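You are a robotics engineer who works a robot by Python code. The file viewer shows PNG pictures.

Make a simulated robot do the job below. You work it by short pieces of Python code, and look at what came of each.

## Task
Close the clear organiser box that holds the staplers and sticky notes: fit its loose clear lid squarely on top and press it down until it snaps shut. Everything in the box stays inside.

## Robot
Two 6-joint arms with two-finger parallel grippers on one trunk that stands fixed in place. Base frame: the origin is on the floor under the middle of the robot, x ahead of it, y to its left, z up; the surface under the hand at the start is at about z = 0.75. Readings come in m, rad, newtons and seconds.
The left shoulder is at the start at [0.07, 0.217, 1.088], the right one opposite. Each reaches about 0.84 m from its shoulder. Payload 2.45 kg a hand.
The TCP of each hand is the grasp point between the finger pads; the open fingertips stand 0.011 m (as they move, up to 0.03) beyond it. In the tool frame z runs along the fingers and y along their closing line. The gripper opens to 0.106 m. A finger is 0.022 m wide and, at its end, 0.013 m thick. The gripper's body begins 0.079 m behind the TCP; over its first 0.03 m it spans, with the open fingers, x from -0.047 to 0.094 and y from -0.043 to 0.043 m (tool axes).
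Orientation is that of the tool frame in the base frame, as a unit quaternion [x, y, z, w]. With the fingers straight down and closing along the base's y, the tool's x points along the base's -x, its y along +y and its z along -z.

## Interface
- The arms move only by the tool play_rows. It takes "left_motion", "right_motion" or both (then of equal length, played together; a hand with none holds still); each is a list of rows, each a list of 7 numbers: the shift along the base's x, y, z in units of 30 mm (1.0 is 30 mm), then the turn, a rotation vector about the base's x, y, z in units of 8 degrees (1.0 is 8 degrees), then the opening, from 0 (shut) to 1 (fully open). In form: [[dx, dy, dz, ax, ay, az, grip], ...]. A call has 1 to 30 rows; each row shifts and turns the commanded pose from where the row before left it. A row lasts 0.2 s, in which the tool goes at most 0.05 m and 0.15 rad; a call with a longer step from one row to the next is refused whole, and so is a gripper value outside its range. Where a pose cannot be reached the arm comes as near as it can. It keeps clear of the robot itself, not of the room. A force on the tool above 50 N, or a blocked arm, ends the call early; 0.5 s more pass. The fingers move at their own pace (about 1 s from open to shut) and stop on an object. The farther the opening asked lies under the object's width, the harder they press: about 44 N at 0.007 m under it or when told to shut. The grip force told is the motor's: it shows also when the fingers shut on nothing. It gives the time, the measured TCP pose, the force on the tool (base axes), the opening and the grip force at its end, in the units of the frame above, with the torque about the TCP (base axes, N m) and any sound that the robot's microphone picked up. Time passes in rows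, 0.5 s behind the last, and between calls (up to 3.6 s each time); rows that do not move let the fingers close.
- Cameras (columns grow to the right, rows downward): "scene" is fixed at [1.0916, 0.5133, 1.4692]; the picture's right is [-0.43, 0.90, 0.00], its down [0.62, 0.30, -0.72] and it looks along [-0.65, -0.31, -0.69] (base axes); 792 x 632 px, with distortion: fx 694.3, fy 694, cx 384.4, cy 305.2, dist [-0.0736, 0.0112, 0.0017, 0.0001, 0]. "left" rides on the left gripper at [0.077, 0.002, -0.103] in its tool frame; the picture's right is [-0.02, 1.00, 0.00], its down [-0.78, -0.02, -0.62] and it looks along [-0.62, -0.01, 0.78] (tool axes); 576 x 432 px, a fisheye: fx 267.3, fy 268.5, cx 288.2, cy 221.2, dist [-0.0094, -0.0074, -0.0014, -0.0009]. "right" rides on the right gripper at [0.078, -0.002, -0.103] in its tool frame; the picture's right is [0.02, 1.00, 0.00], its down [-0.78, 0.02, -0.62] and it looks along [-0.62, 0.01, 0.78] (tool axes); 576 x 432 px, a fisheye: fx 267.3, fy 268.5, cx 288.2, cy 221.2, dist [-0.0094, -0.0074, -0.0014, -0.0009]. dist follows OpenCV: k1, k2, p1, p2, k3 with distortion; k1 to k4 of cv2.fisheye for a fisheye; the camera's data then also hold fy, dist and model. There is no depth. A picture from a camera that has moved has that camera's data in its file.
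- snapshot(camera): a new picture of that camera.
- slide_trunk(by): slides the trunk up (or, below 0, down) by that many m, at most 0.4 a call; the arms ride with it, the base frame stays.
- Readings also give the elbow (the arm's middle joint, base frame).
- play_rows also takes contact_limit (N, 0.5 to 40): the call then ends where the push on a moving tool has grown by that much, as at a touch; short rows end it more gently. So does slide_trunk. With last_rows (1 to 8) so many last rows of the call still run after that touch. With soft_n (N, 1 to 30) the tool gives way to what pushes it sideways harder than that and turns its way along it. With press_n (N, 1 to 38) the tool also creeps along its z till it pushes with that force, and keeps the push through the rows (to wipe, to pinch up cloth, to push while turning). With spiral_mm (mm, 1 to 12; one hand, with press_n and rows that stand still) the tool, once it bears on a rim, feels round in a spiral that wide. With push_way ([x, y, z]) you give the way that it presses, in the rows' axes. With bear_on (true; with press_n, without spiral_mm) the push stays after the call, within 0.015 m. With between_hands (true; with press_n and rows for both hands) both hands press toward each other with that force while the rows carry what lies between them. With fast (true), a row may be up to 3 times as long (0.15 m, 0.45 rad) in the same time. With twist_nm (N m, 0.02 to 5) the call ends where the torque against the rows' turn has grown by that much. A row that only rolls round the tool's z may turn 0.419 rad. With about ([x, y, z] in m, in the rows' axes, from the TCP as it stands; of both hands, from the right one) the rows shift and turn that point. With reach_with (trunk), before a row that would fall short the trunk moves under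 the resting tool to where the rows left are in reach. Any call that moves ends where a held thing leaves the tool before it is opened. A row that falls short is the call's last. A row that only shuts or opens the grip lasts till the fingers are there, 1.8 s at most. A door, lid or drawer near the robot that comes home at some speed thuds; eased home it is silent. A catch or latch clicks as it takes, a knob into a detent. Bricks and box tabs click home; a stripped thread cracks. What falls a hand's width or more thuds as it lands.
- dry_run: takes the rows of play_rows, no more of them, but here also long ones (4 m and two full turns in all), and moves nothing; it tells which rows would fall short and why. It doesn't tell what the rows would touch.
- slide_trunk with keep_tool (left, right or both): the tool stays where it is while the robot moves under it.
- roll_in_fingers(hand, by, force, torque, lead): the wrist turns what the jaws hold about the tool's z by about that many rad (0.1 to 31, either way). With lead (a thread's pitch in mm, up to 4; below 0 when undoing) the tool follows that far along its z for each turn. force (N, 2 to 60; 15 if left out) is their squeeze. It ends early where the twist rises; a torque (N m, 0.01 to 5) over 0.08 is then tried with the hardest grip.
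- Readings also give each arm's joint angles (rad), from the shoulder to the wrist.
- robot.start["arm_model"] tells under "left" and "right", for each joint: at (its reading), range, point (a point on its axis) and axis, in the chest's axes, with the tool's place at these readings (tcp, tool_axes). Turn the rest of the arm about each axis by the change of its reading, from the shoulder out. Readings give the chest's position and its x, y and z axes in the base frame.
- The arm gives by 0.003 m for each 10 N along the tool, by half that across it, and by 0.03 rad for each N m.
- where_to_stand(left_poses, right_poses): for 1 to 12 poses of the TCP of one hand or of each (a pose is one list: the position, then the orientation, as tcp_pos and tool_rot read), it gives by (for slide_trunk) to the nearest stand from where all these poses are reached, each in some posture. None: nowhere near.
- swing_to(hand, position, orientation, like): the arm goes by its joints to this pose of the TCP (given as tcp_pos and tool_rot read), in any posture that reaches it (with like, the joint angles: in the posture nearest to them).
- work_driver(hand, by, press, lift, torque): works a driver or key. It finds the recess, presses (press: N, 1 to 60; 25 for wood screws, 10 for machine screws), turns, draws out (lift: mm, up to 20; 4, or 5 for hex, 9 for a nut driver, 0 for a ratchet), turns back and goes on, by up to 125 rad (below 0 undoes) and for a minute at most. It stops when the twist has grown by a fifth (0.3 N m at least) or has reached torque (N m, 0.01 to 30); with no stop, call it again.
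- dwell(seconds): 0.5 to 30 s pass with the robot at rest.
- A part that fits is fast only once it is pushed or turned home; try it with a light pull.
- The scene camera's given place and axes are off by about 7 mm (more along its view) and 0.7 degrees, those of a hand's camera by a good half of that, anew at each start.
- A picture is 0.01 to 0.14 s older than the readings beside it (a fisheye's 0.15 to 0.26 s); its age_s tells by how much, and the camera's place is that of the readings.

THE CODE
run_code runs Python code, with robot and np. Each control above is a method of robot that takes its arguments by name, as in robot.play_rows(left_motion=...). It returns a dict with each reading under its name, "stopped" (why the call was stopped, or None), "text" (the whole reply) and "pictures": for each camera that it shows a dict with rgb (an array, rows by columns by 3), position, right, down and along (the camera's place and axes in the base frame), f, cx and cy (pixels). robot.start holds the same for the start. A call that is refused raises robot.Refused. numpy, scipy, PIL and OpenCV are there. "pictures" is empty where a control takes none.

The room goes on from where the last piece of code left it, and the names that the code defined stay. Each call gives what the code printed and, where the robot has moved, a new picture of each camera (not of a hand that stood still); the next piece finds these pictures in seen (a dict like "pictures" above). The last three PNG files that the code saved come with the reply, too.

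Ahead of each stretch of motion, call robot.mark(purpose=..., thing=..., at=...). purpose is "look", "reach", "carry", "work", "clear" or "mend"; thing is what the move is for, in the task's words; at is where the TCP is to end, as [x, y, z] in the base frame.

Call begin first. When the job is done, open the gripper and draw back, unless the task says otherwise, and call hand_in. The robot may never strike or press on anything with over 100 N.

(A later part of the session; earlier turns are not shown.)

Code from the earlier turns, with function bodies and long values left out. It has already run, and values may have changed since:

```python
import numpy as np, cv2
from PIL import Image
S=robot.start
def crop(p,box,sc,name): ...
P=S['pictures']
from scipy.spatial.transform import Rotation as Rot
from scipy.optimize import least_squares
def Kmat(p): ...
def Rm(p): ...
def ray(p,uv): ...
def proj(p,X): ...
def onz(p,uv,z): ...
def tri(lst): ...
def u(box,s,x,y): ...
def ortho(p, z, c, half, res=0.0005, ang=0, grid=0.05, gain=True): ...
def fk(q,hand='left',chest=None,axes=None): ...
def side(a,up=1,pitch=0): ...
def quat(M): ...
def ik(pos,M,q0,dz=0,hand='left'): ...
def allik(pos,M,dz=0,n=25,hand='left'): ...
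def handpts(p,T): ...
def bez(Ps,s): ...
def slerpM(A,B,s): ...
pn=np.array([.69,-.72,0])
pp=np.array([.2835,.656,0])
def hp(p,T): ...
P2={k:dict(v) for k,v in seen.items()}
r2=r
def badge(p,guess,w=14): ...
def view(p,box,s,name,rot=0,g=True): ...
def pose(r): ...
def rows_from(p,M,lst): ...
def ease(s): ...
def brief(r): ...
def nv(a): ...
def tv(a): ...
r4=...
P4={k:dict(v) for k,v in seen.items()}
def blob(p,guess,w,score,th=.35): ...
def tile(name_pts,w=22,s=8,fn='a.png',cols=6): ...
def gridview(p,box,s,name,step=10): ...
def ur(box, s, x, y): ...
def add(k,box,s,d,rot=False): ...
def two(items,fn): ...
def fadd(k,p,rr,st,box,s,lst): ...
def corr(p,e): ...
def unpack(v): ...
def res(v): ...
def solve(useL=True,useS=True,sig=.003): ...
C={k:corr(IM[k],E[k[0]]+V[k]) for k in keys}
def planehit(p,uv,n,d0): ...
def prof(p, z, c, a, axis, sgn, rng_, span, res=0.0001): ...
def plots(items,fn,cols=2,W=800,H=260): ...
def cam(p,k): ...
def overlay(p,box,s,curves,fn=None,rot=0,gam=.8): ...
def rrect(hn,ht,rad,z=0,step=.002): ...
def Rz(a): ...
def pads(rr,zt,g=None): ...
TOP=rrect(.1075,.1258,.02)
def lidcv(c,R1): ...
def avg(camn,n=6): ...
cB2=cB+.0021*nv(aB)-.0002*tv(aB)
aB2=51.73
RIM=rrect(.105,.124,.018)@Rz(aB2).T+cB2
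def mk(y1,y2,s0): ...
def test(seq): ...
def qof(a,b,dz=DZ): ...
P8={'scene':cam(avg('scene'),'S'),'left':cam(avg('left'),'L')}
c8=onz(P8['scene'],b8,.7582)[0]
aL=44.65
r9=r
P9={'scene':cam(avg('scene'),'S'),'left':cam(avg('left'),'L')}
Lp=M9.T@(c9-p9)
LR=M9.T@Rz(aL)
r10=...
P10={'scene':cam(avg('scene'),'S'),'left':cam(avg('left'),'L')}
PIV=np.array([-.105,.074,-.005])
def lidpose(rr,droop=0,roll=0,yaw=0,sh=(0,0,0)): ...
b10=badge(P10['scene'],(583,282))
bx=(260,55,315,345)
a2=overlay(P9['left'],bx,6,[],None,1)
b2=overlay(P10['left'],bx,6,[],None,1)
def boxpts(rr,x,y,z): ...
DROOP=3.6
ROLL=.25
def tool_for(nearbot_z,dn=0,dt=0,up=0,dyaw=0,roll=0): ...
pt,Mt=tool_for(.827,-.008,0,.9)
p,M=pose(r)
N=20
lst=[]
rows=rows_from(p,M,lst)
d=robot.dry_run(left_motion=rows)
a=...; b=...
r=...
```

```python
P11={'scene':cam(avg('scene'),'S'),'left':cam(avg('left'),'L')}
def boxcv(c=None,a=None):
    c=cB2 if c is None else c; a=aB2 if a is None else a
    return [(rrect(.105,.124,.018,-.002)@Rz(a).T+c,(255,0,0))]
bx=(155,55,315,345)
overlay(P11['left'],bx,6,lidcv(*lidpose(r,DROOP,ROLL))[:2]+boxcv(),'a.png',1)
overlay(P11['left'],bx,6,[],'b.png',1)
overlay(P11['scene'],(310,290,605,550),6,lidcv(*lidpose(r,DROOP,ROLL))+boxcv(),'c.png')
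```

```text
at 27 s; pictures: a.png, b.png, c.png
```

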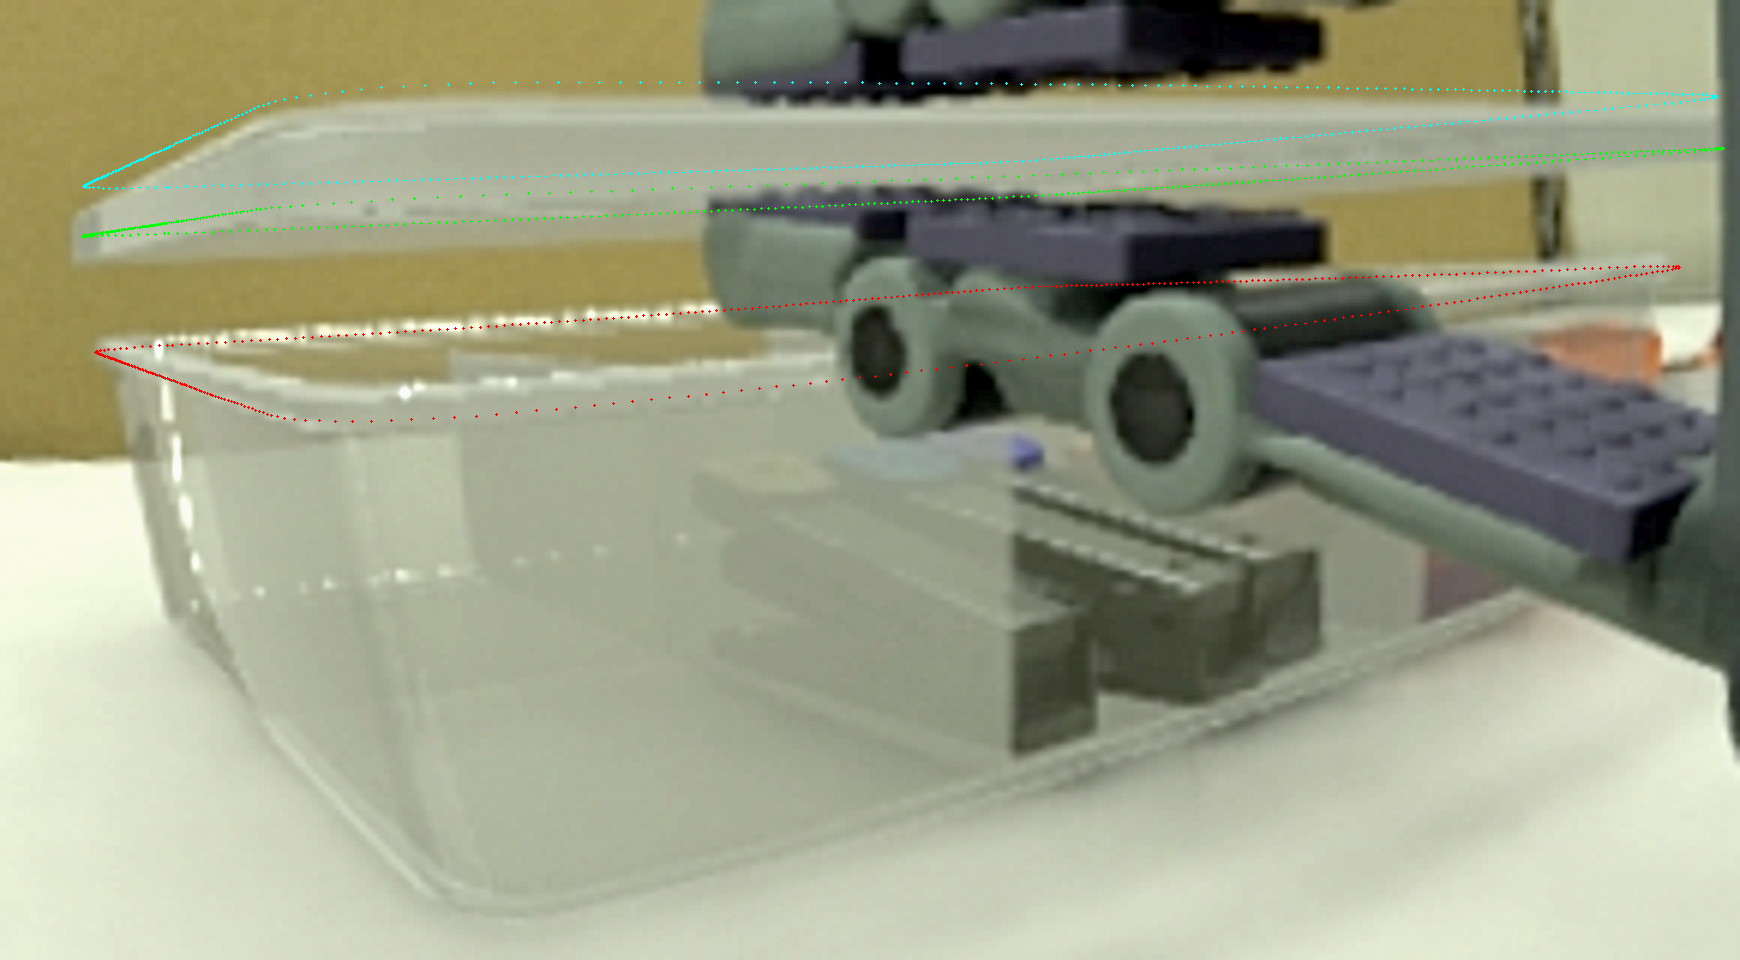

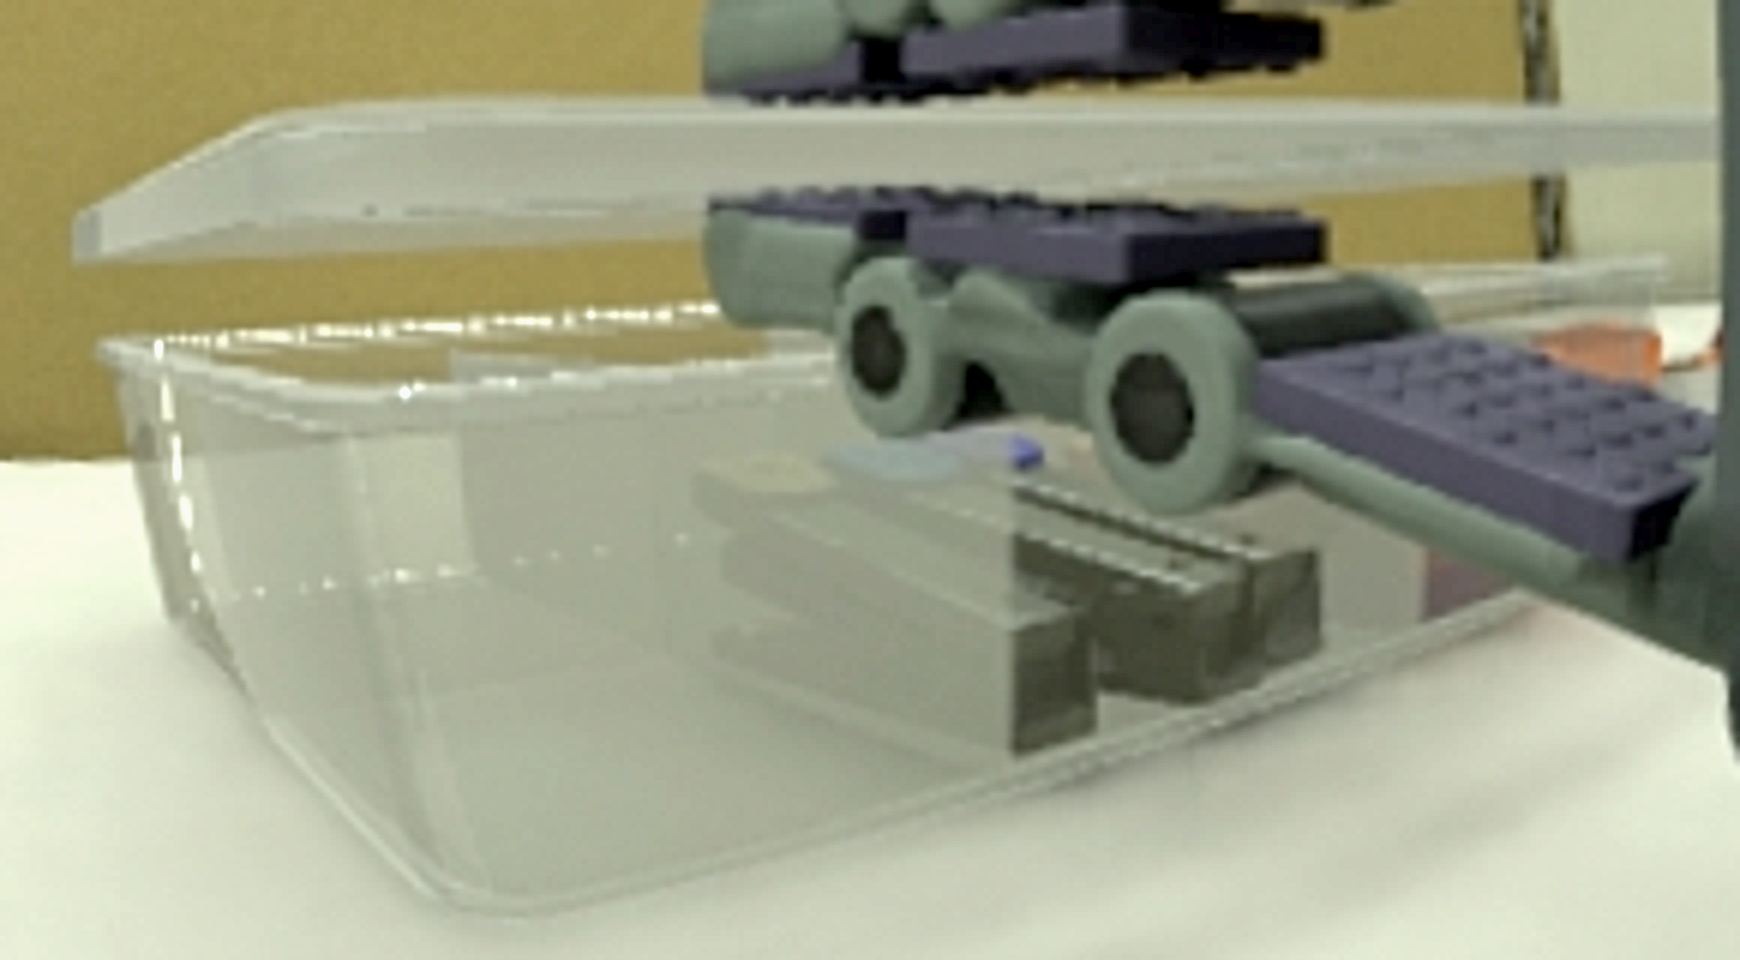

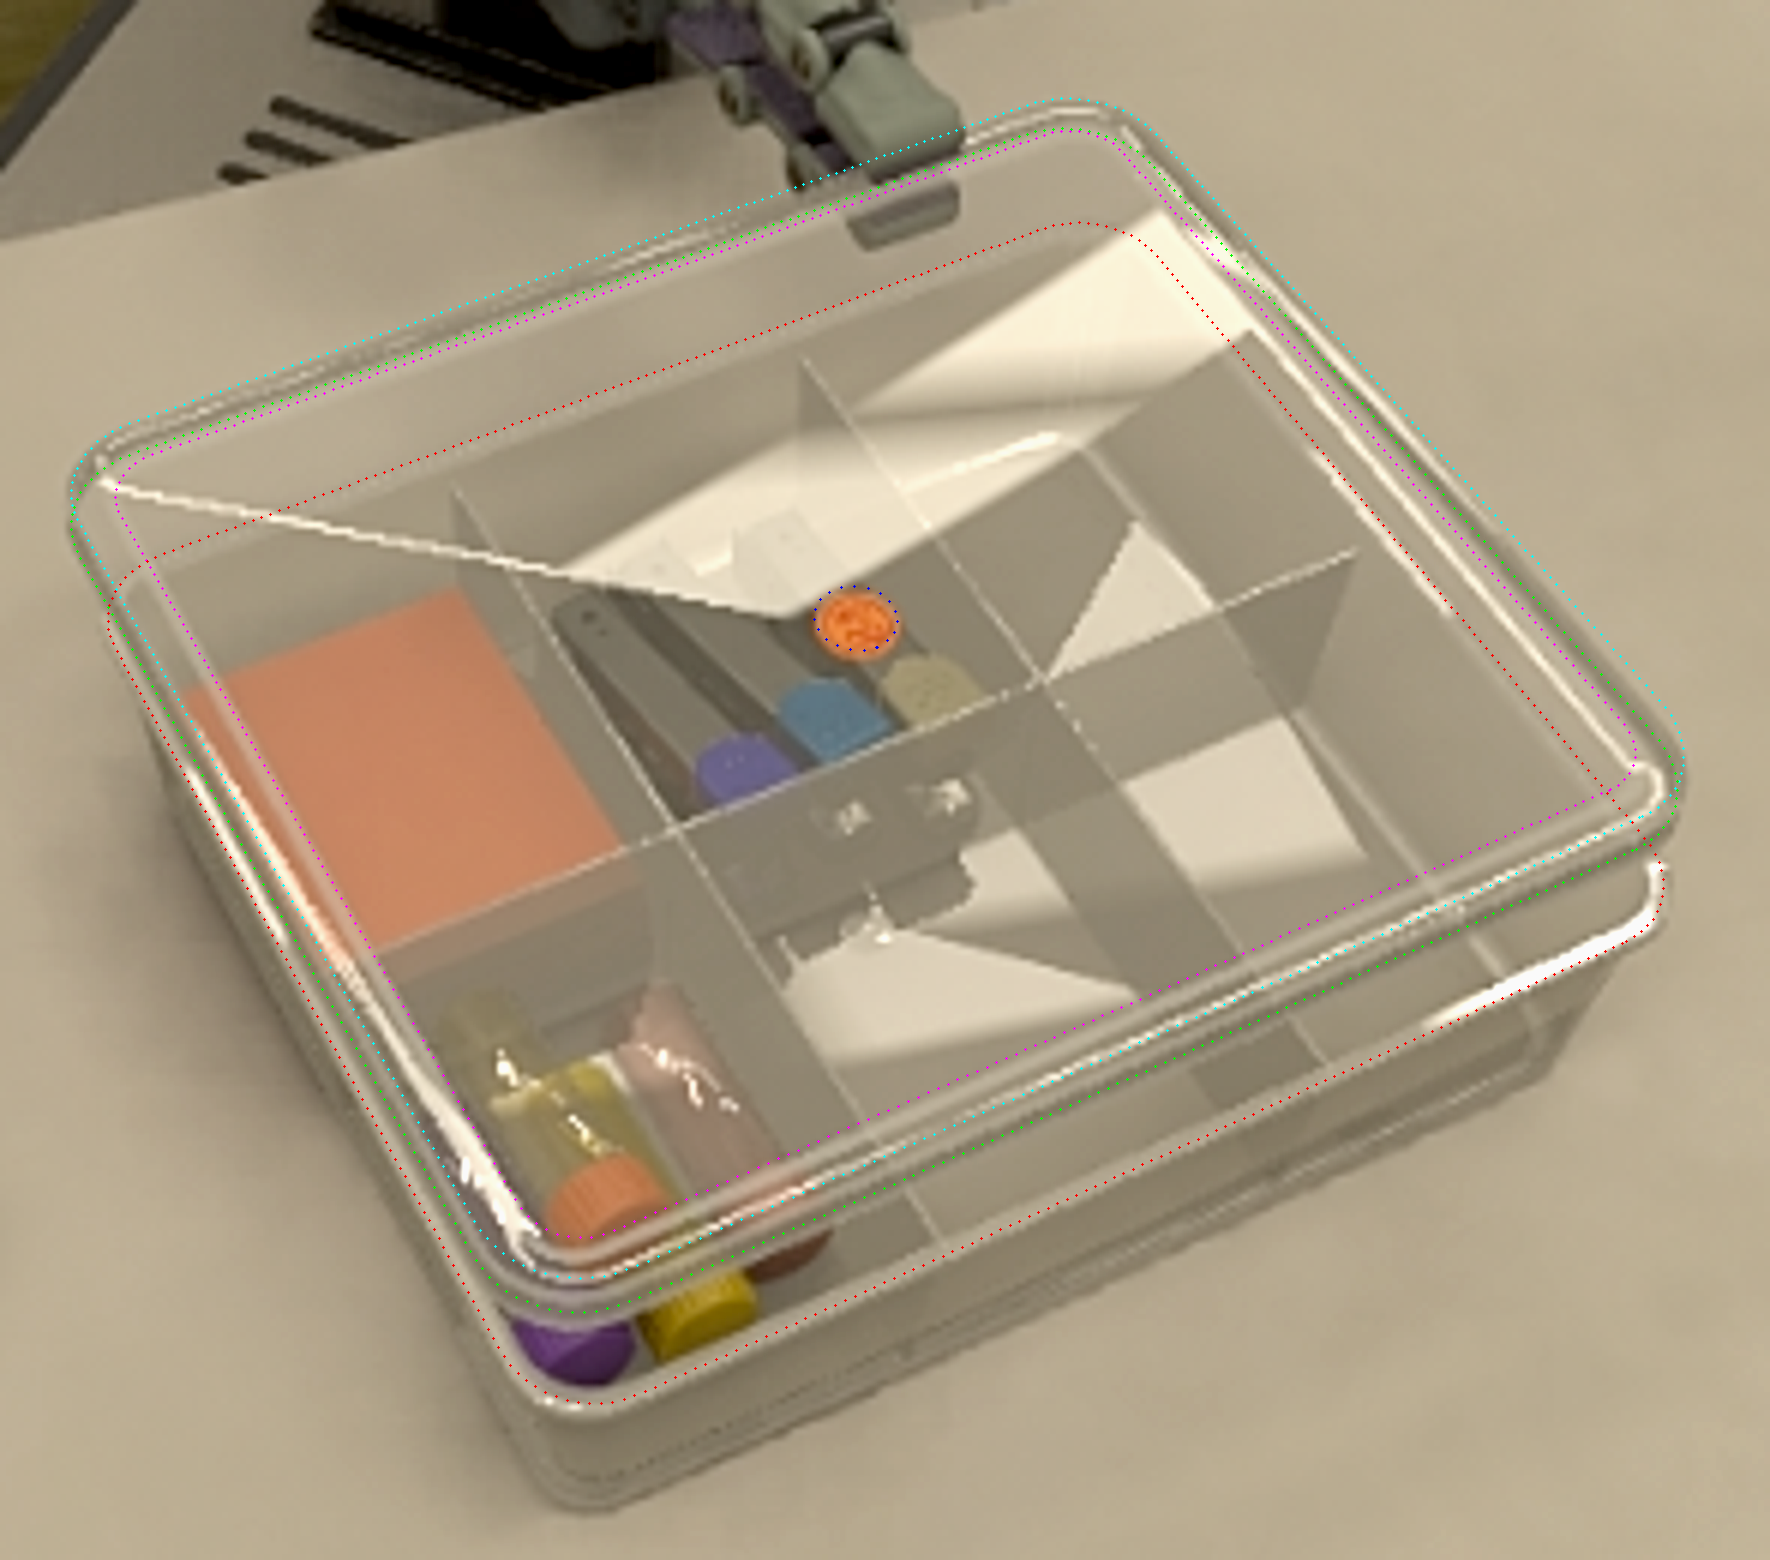

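```python
def dense(hn,ht,rad,z): return rrect(hn,ht,rad,z,step=.0005)
def dist_curve(uvc,pt_):
    d=uvc-pt_; i=np.argmin((d**2).sum(1)); j=min(i+1,len(uvc)-1); k=max(i-1,0); t=uvc[j]-uvc[k]; t/=np.linalg.norm(t)+1e-12
    return t[0]*d[i,1]-t[1]*d[i,0]
def edge_px(p,uv,dirv,pol,w=3.,along=3.):
    # subpixel edge near uv, searching along dirv; pol=+1: brighter along dirv (blue channel for hand cam)
    dirv=np.array(dirv,float); dirv/=np.linalg.norm(dirv); tt=np.array([-dirv[1],dirv[0]])
    d=np.arange(-w-1,w+1.01,.05); s=np.linspace(-along,along,15)
    q=(np.array(uv)+d[:,None,None]*dirv+s[None,:,None]*tt).astype('f4')
    g=p['rgb'][...,2].astype('f4') if p['model']=='fisheye' else p['rgb'].astype('f4').mean(2)
    y=cv2.remap(g,q[...,0],q[...,1],cv2.INTER_CUBIC).mean(1); gr=(y[20:]-y[:-20])*pol; dd=d[10:-10]
    i=np.argmax(np.where(np.abs(dd)<=w,gr,-1e9)); return np.array(uv)+dd[i]*dirv,gr[i]
Lc=P11['left']
def E_(x,y,dv,pol,w=2,along=2):
    e,g=edge_px(Lc,ur(bx,6,x,y),dv,pol,w,along); return e
def back(e): return (round((e[1]-bx[1]+.5)*6-.5,1),round((bx[2]-bx[0])*6-1-((e[0]-bx[0]+.5)*6-.5),1))
UP=(1,0); RT=(0,1)
obsL={'lid_sil':[E_(75,240,RT,1)],
 'lid_top':[E_(x,y,UP,-1) for x,y in ((160,173),(220,138),(450,96),(600,98),(1300,103),(1450,106),(1650,109))],
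 'lid_farbot':[E_(x,y,UP,1) for x,y in ((150,260),(300,255),(500,247),(660,240))],
 'lid_nearbot':[E_(x,y,UP,1) for x,y in ((1470,172),(1650,162))],
 'rim_silL':[E_(97,350,RT,1,2,.7)],'rim_silR':[E_(1665,265,RT,1,2,.7)],
 'rim_neartop':[E_(x,y,UP,-1) for x,y in ((340,397),(560,378),(660,369))]}
for k,v in obsL.items(): print(k,[back(e) for e in v])
overlay(Lc,(225,60,295,140),20,[],'a.png',1,1.)
overlay(Lc,(245,290,305,345),20,[],'b.png',1,1.)
b11=blob(P11['scene'],(452.5,393.5),9,lambda im:im[...,0]-im[...,2],.5); print(b11)
```

```text
lid_sil [(np.float64(71.7), np.float64(240.0))]
lid_top [(np.float64(160.0), np.float64(167.6)), (np.float64(220.0), np.float64(136.8)), (np.float64(450.0), np.float64(98.7)), (np.float64(600.0), np.float64(96.8)), (np.float64(1300.0), np.float64(97.3)), (np.float64(1450.0), np.float64(101.5)), (np.float64(1650.0), np.float64(106.0))]
lid_farbot [(np.float64(150.0), np.float64(262.7)), (np.float64(300.0), np.float64(256.5)), (np.float64(500.0), np.float64(246.1)), (np.float64(660.0), np.float64(239.7))]
lid_nearbot [(np.float64(1470.0), np.float64(183.7)), (np.float64(1650.0), np.float64(173.7))]
rim_silL [(np.float64(107.2), np.float64(350.0))]
rim_silR [(np.float64(1653.3), np.float64(265.0))]
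rim_neartop [(np.float64(340.0), np.float64(385.0)), (np.float64(560.0), np.float64(370.8)), (np.float64(660.0), np.float64(365.4))]
[452.3204 393.6605]
at 27 s; pictures: a.png, b.png
```

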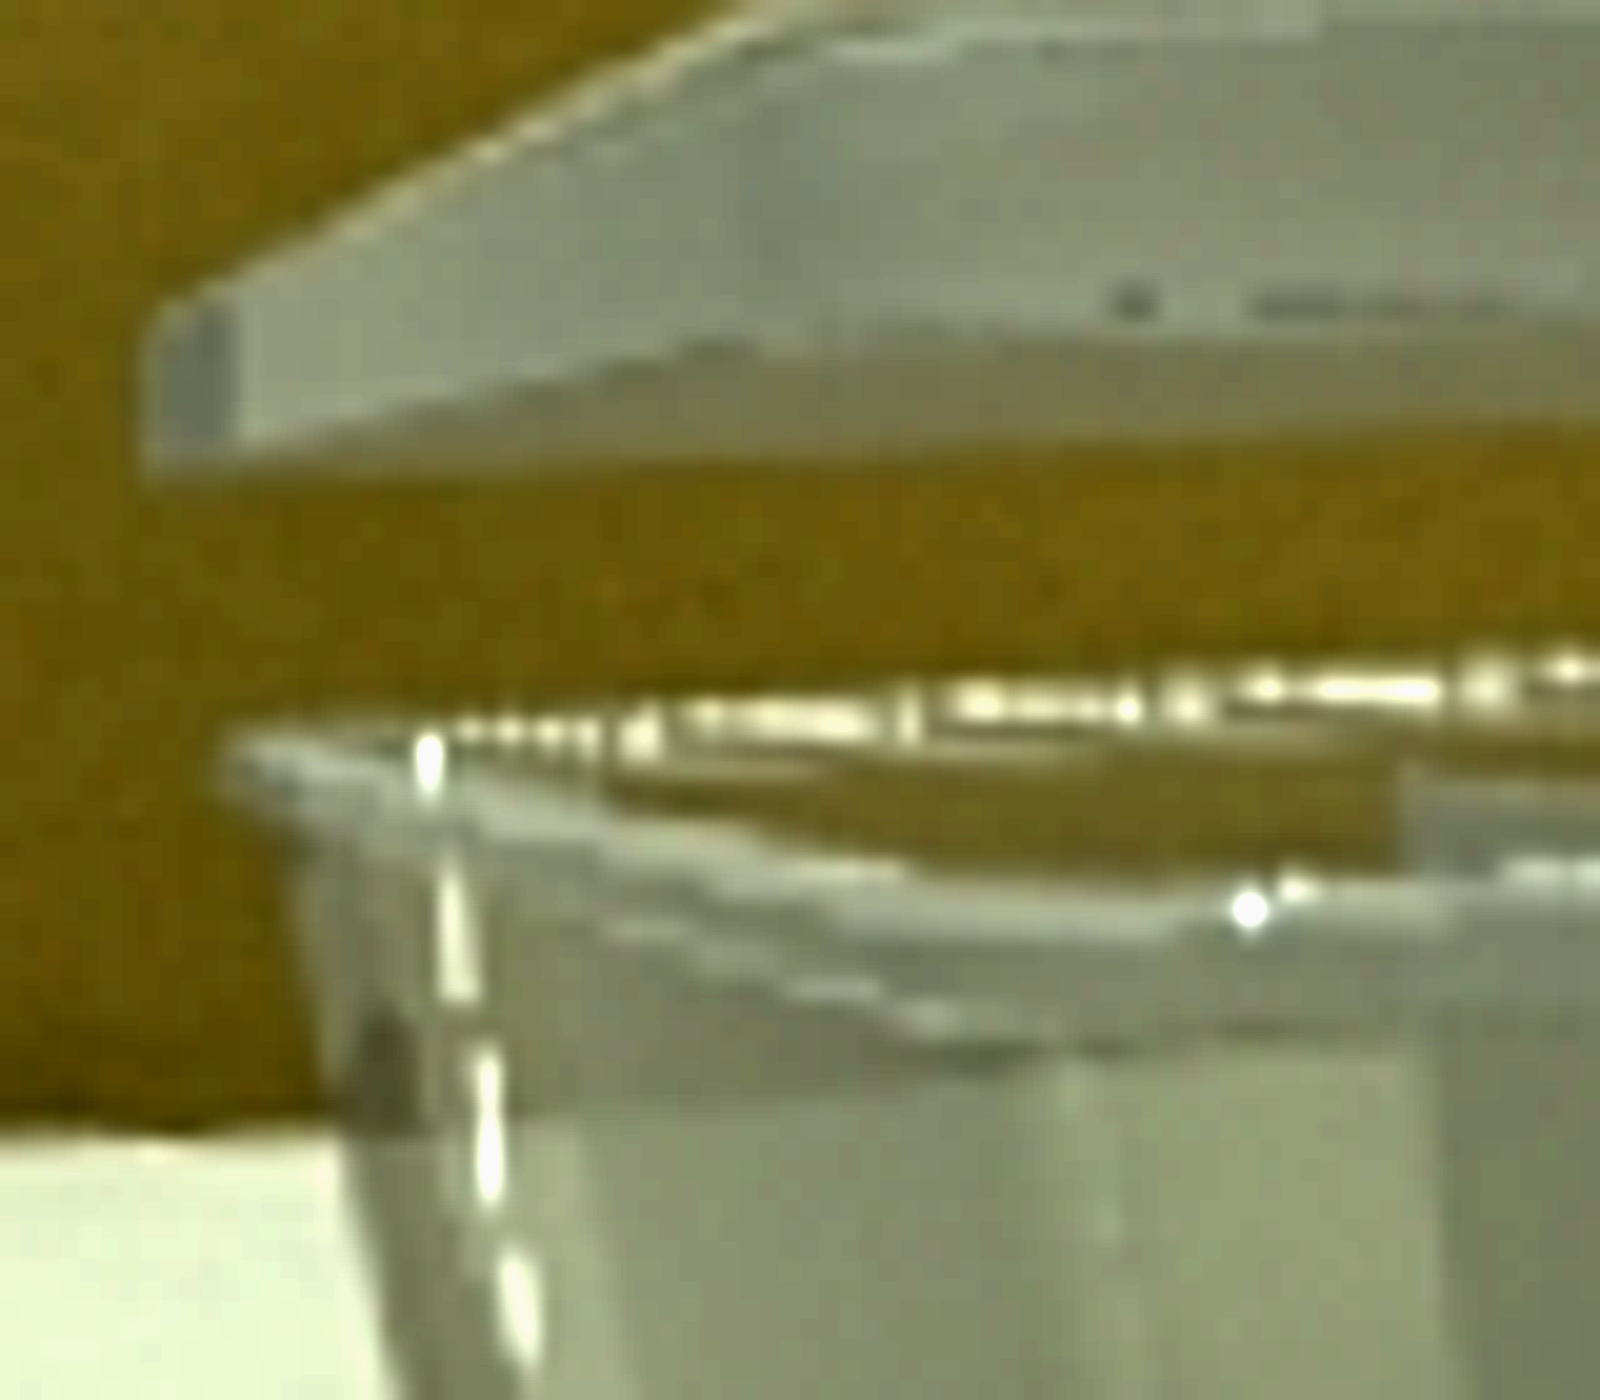

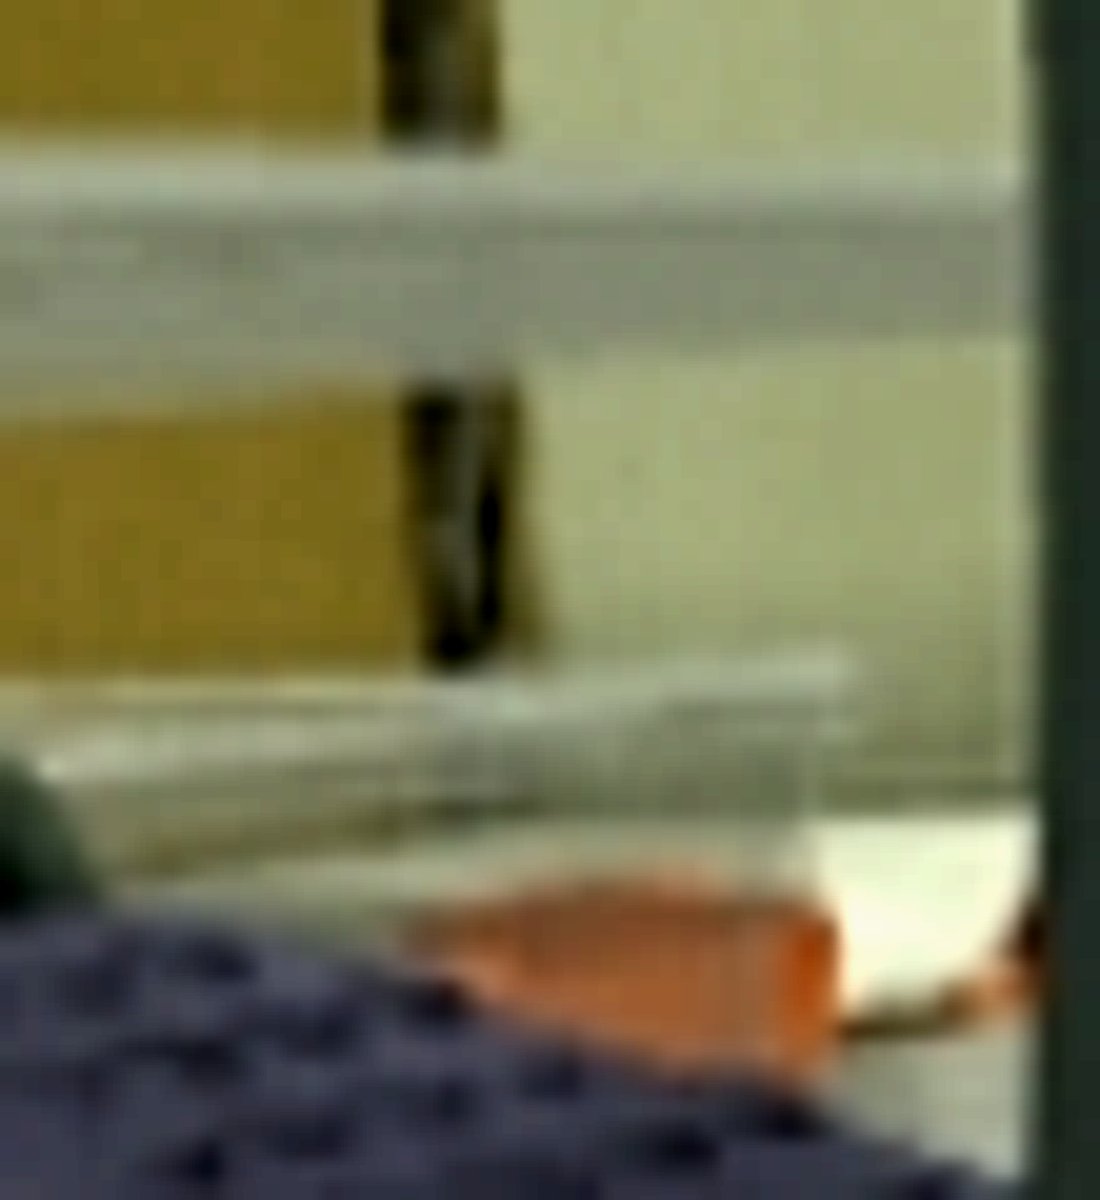

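```python
A_=(225,60,295,140); B_=(245,290,305,345)
OL=dict(lidsil=ur(A_,20,140,420),rimL=ur(A_,20,222,765),rimR=ur(B_,20,852,690),
 top=[e for e in obsL['lid_top'][:6]]+[ur(B_,20,900,172)],farbot=obsL['lid_farbot'],nearbot=[ur(B_,20,900,340),ur(A_,20,1400,340),ur(A_,20,600,385)],
 rimfartop=[ur(A_,20,700,700),ur(A_,20,1400,660)],rimneartop=[ur(A_,20,1100,900),ur(B_,20,800,655)])
HN,HT,RAD=.108,.1263,.021
def lidW(x):  # x: dn,dt,z(top centre),roll,up,dyaw
    return np.r_[(cB2+x[0]*nv(aB2)+x[1]*tv(aB2))[:2],x[2]],Rz(aB2+x[5])@Rot.from_euler('xyz',[x[3],-x[4],0],degrees=True).as_matrix()
def col_at(uvc,row,pick):
    s=uvc[:,1]-row; i=np.nonzero(s[:-1]*s[1:]<=0)[0]
    if len(i)==0: return uvc[np.argmin(np.abs(s)),0]
    c=uvc[i,0]+(uvc[i+1,0]-uvc[i,0])*s[i]/(s[i]-s[i+1]+1e-12); return pick(c)
def fit(Lc,Sc,OL,bpx,x0,extra=None,rimhn=.105,rimht=.124,verbose=True):
    T=dense(HN-.001,HT-.001,RAD-.001,0); Bt=dense(HN,HT,RAD,-.0097); Md=dense(HN,HT,RAD,-.006)
    rimM=dense(rimhn,rimht,.018,-.002)@Rz(aB2).T+cB2; rimT=dense(rimhn-.002,rimht-.002,.016,0)@Rz(aB2).T+cB2
    def f(v):
        c,R1=lidW(v[:6]); Cc=corr(Lc,v[6:12]); o=[]
        t=proj(Cc,T@R1.T+c); b=proj(Cc,Bt@R1.T+c); m=proj(Cc,Md@R1.T+c); rm=proj(Cc,rimM); rt=proj(Cc,rimT)
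        o.append((m[:,1].min()-OL['lidsil'][1])/.3)
        if 'rimL' in OL: o.append((rm[:,1].min()-OL['rimL'][1])/.4)
        if 'rimR' in OL: o.append((rm[:,1].max()-OL['rimR'][1])/.7)
        o+=[(col_at(t,e[1],max)-e[0])/.4 for e in OL['top']]+[(col_at(b,e[1],min)-e[0])/.4 for e in OL.get('farbot',[])]+[(col_at(b,e[1],max)-e[0])/.6 for e in OL.get('nearbot',[])]
        o+=[(col_at(rt,e[1],max)-e[0])/.5 for e in OL.get('rimfartop',[])]+[(col_at(rt,e[1],min)-e[0])/.5 for e in OL.get('rimneartop',[])]
        o+=list((proj(Sc,c+R1@[0,0,-.0018])[0]-bpx)/.2)
        if extra: o+=list(extra(c,R1))
        o+=list(v[6:12]/[.0015,.0015,.0015,.004,.004,.004])+[(v[5]-x0[5])/.5]
        return np.array(o)
    s=least_squares(f,np.r_[x0,np.zeros(6)],x_scale=[1e-3]*3+[.2]*3+[1e-3]*6,diff_step=None)
    sd=np.sqrt(np.diag(np.linalg.inv(s.jac.T@s.jac)))
    if verbose: print('lid',s.x[:6],'sd',sd[:6],'\ncam',s.x[6:],'\nres',s.fun.round(1))
    return s.x
v11=fit(Lc,P11['scene'],OL,b11,[-.008,0,.836,0,0,0])
def lprof(p,c,R1,axis,sgn,rg,span,z,res=.0001):
    d=np.arange(rg[0],rg[1],res); s=np.linspace(span[0],span[1],120); l=np.zeros((len(d),len(s),3)); l[...,axis]=sgn*d[:,None]; l[...,1-axis]=s[None]; l[...,2]=z
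    uv=proj(p,l.reshape(-1,3)@R1.T+c).reshape(len(d),len(s),2).astype('f4')
    return d,cv2.remap(p['rgb'].astype('f4').mean(2),uv[...,0],uv[...,1],cv2.INTER_CUBIC).mean(1)
def lidplots(p,c,R1,fn):
    it=[]
    for nm,ax,sg,rg,sps,z in (('far(bot)',0,1,(.09,.116),((-.06,-.04),(.0,.02),(.075,.1)),-.0097),('near(top)',0,-1,(.09,.116),((-.1,-.075),(-.02,.0),(.025,.05)),0),('left(top)',1,1,(.108,.134),((-.085,-.06),(-.01,.01),(.06,.085)),0),('right(bot)',1,-1,(.108,.134),((-.085,-.06),(-.01,.01),(.06,.085)),-.0097)):
        it.append((nm,[(str(i),)+lprof(p,c,R1,ax,sg,rg,sp,z) for i,sp in enumerate(sps)]))
    return it
plots(lidplots(P11['scene'],*lidW(v11),None)+lidplots(P8['scene'],c8,Rz(aL),None),'a.png')
```

```text
lid [-0.0094  0.0013  0.8343 -0.1079 -0.1826  0.242 ] sd [0.0004 0.0003 0.0003 0.1468 0.1424 0.2428] 
cam [-0.0004  0.0012 -0.0011 -0.0002 -0.0005  0.0009] 
res [ 0.4 -1.6  1.3 -0.5 -0.4 -0.2 -0.4 -1.8 -0.8  1.8  0.3  0.2 -0.4  0.
 -0.2  2.6  0.2  0.2  0.3 -0.1  0.4  0.5 -0.5 -0.3  0.8 -0.7 -0.1 -0.1
  0.2  0.5]
at 27 s; pictures: a.png
```

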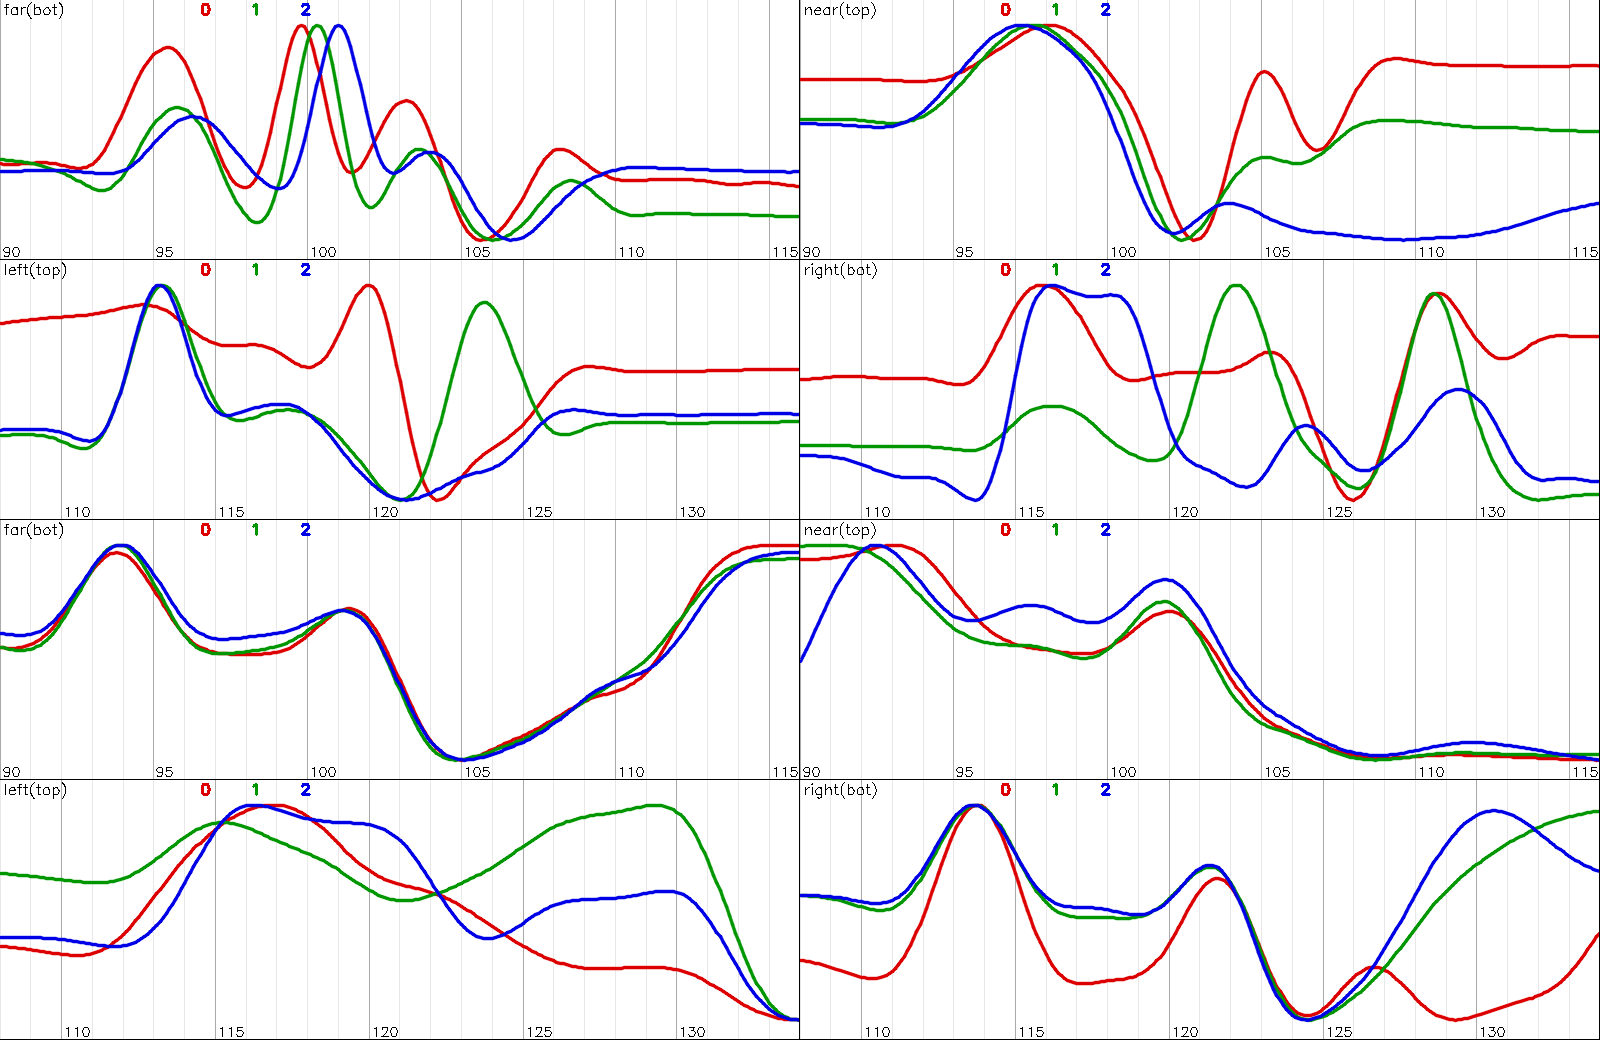

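```python
def mkextra(Sc,c0_,R0_,feats):
    px=[]
    for ax,sg,z,pts in feats:
        l=np.zeros((len(pts),3)); l[:,ax]=[sg*a/1000 for a,_ in pts]; l[:,1-ax]=[b for _,b in pts]; l[:,2]=z
        px.append((ax,z,ray(Sc,proj(Sc,l@R0_.T+c0_))))
    def ex(c,R1):
        o=[]
        for ax,z,d in px:
            o0=(Sc['position']-c)@R1; dl=d@R1; l=o0+dl*((z-o0[2])/dl[:,2])[:,None]
            o+=list((l[:,ax]-l[:,ax].mean())/.00015)
        return o
    return ex
ex=mkextra(P11['scene'],*lidW(v11),[(0,1,-.002,[(99.8,-.05),(100.3,.01),(101.05,.0875)]),(0,-1,0,[(101.3,-.0875),(100.9,-.01),(100.5,.0375)]),(1,1,-.002,[(113.3,0),(113.2,.0725)]),(1,-1,-.008,[(126.0,-.0725),(126.15,0),(126.4,.0725)])])
v11b=fit(Lc,P11['scene'],OL,b11,v11[:6],ex)
c,R1=lidW(v11b); Cc=corr(Lc,v11b[6:])
# tool pose from the corrected camera
Cm=cam(P4['left'],'L'); p4,M4=pose(r4); mR=M4.T@Rm(Cm).T; mp=M4.T@(Cm['position']-p4)
def tool_from_cam(Cc): M=Rm(Cc).T@mR.T; return Cc['position']-M@mp,M
for nm,(a,b) in (('read',pose(r)),('snap',tool_from_cam(Lc)),('fit',tool_from_cam(Cc))):
    print(nm,a,b[:,2],'tip n',(a+.03*b[:,2]-cB2)@nv(aB2),'overlap',((a+.03*b[:,2]-c)@R1)+[HN,0,0])
overlay(Cc,bx,6,lidcv(c,R1)[:2]+boxcv(),'a.png',1)
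overlay(P11['scene'],(425,290,505,350),16,lidcv(c,R1)[:2]+[(pads(r,.03),(255,0,0))],'b.png')
```

```text
lid [-0.0093  0.0012  0.8345 -0.2848 -0.0886 -0.0097] sd [0.0003 0.0003 0.0003 0.1057 0.1288 0.0667] 
cam [-0.0009  0.0009 -0.0009 -0.0013  0.0018 -0.0001] 
res [ 0.9 -2.1  1.3 -0.4 -0.1 -0.6 -0.8 -1.7 -0.6  2.2  0.3  0.3 -0.3  0.3
 -0.   2.3  0.1  0.  -0.1  0.4 -0.2  0.7 -0.6 -1.3 -0.3  1.6  0.5 -0.5
  0.  -0.5  0.5 -0.7  0.2  0.5 -0.6  0.6 -0.6 -0.3  0.5 -0.  -0.5]
read [0.4629 0.3053 0.8289] [0.6179 0.782  0.0819] tip n -0.10752618349410192 overlap [ 0.0097  0.0716 -0.003 ]
snap [0.4624 0.3056 0.8273] [0.6171 0.7828 0.0801] tip n -0.10761524377653378 overlap [ 0.0096  0.0723 -0.0046]
fit [0.4618 0.3044 0.8266] [0.6181 0.7819 0.0815] tip n -0.10892907665003122 overlap [ 0.0083  0.0719 -0.0053]
at 27 s; pictures: a.png, b.png
```

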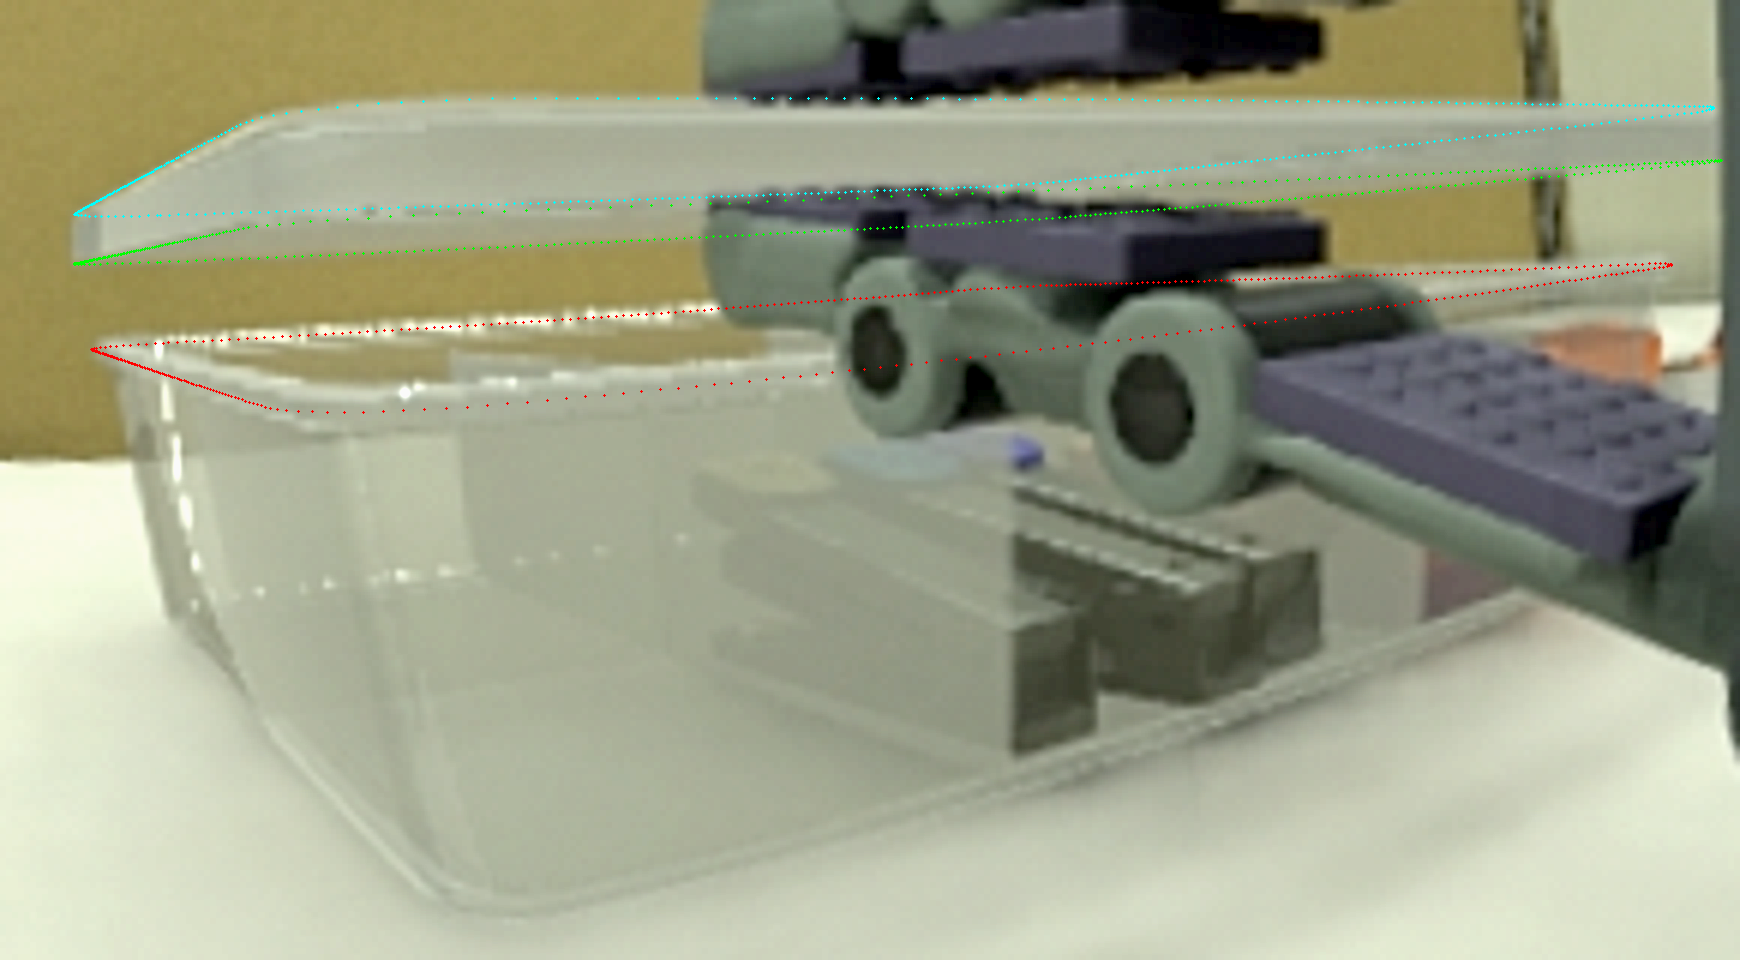

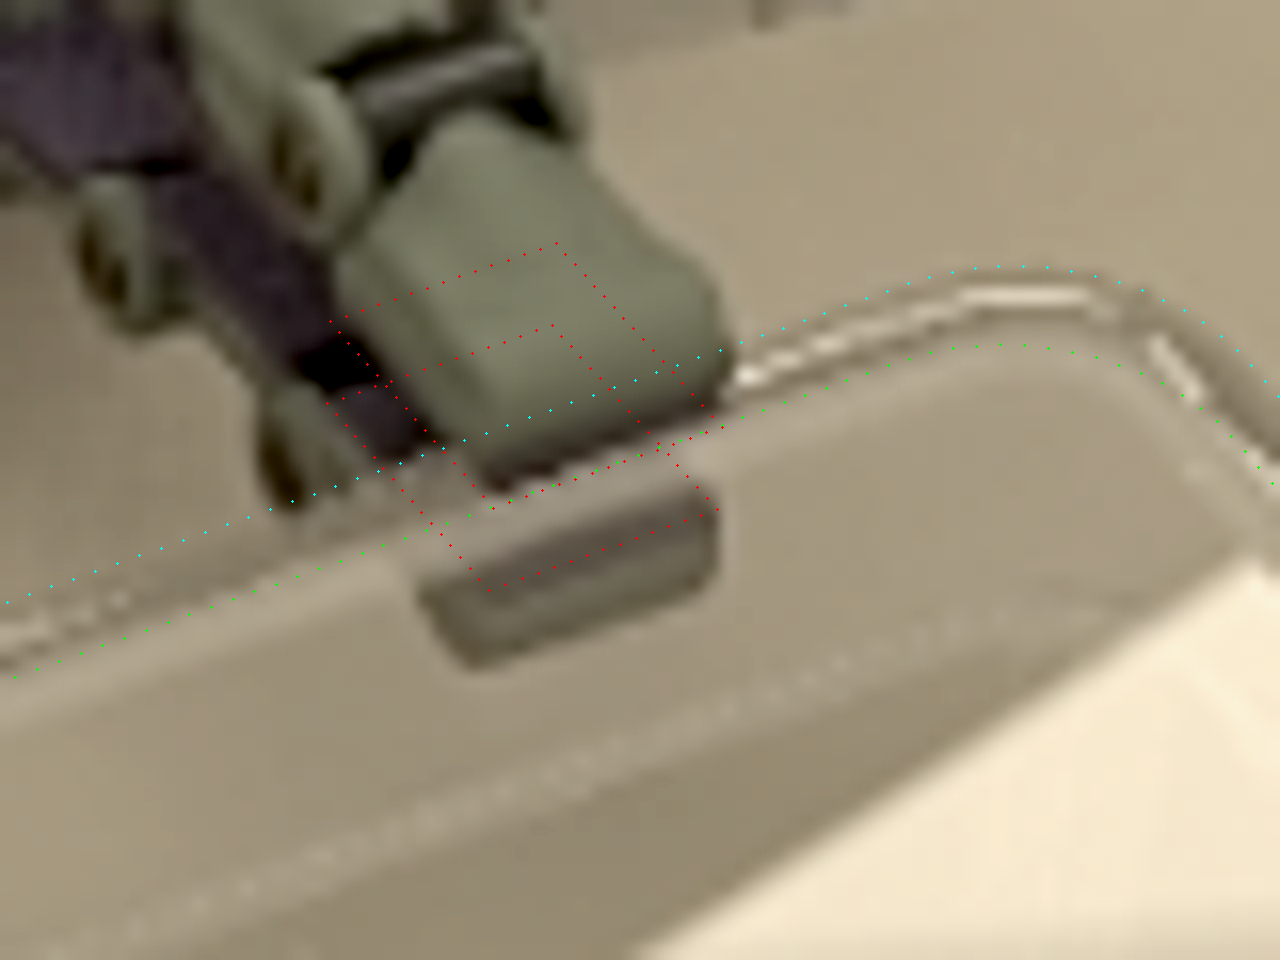

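```python
nB,tB=nv(aB2),tv(aB2)
def step(dn=0,dt=0,dz=0,roll=0,up=0,yaw=0,g=0,n=1):
    d=(dn*nB+dt*tB+[0,0,dz])/.03/n; w=(roll*nB-up*tB+[0,0,yaw])/8/n
    return [[float(x) for x in np.r_[d,w,g]] for _ in range(n)]
r=robot.play_rows(left_motion=step(.0023,-.0014,-.0125,roll=.28,n=3),contact_limit=3); brief(r); r12=r
P12={'scene':cam(avg('scene'),'S'),'left':cam(avg('left'),'L')}
overlay(P12['left'],(235,60,305,140),20,[],'a.png',1,1.)
overlay(P12['left'],(245,290,305,345),20,[],'b.png',1,1.)
overlay(P12['scene'],(310,290,605,550),6,[],'c.png')
```

```text
{'stopped': None, 'clock': 28.6, 'left_tcp_pos': [0.4656, 0.3055, 0.8155], 'left_tool_rot': [0.226, 0.64, 0.694, 0.241], 'left_wrist_force': [0.3, 0.4, -0.7], 'left_torque': [-0.06, 0.08, 0.04], 'left_grip_width': 0.0088, 'left_grasp_force': 44.3, 'left_joint angles': [0.089, -0.143, 0.0, 0.684, -2.211, -1.279, 0.873], "left joints allow a turn about the tool's z of": [3.84, -2.094]}
>> left joints allow a turn about the tool's z of: [3.84, -2.094]
at 29 s; pictures: scene, left, a.png, b.png, c.png
```

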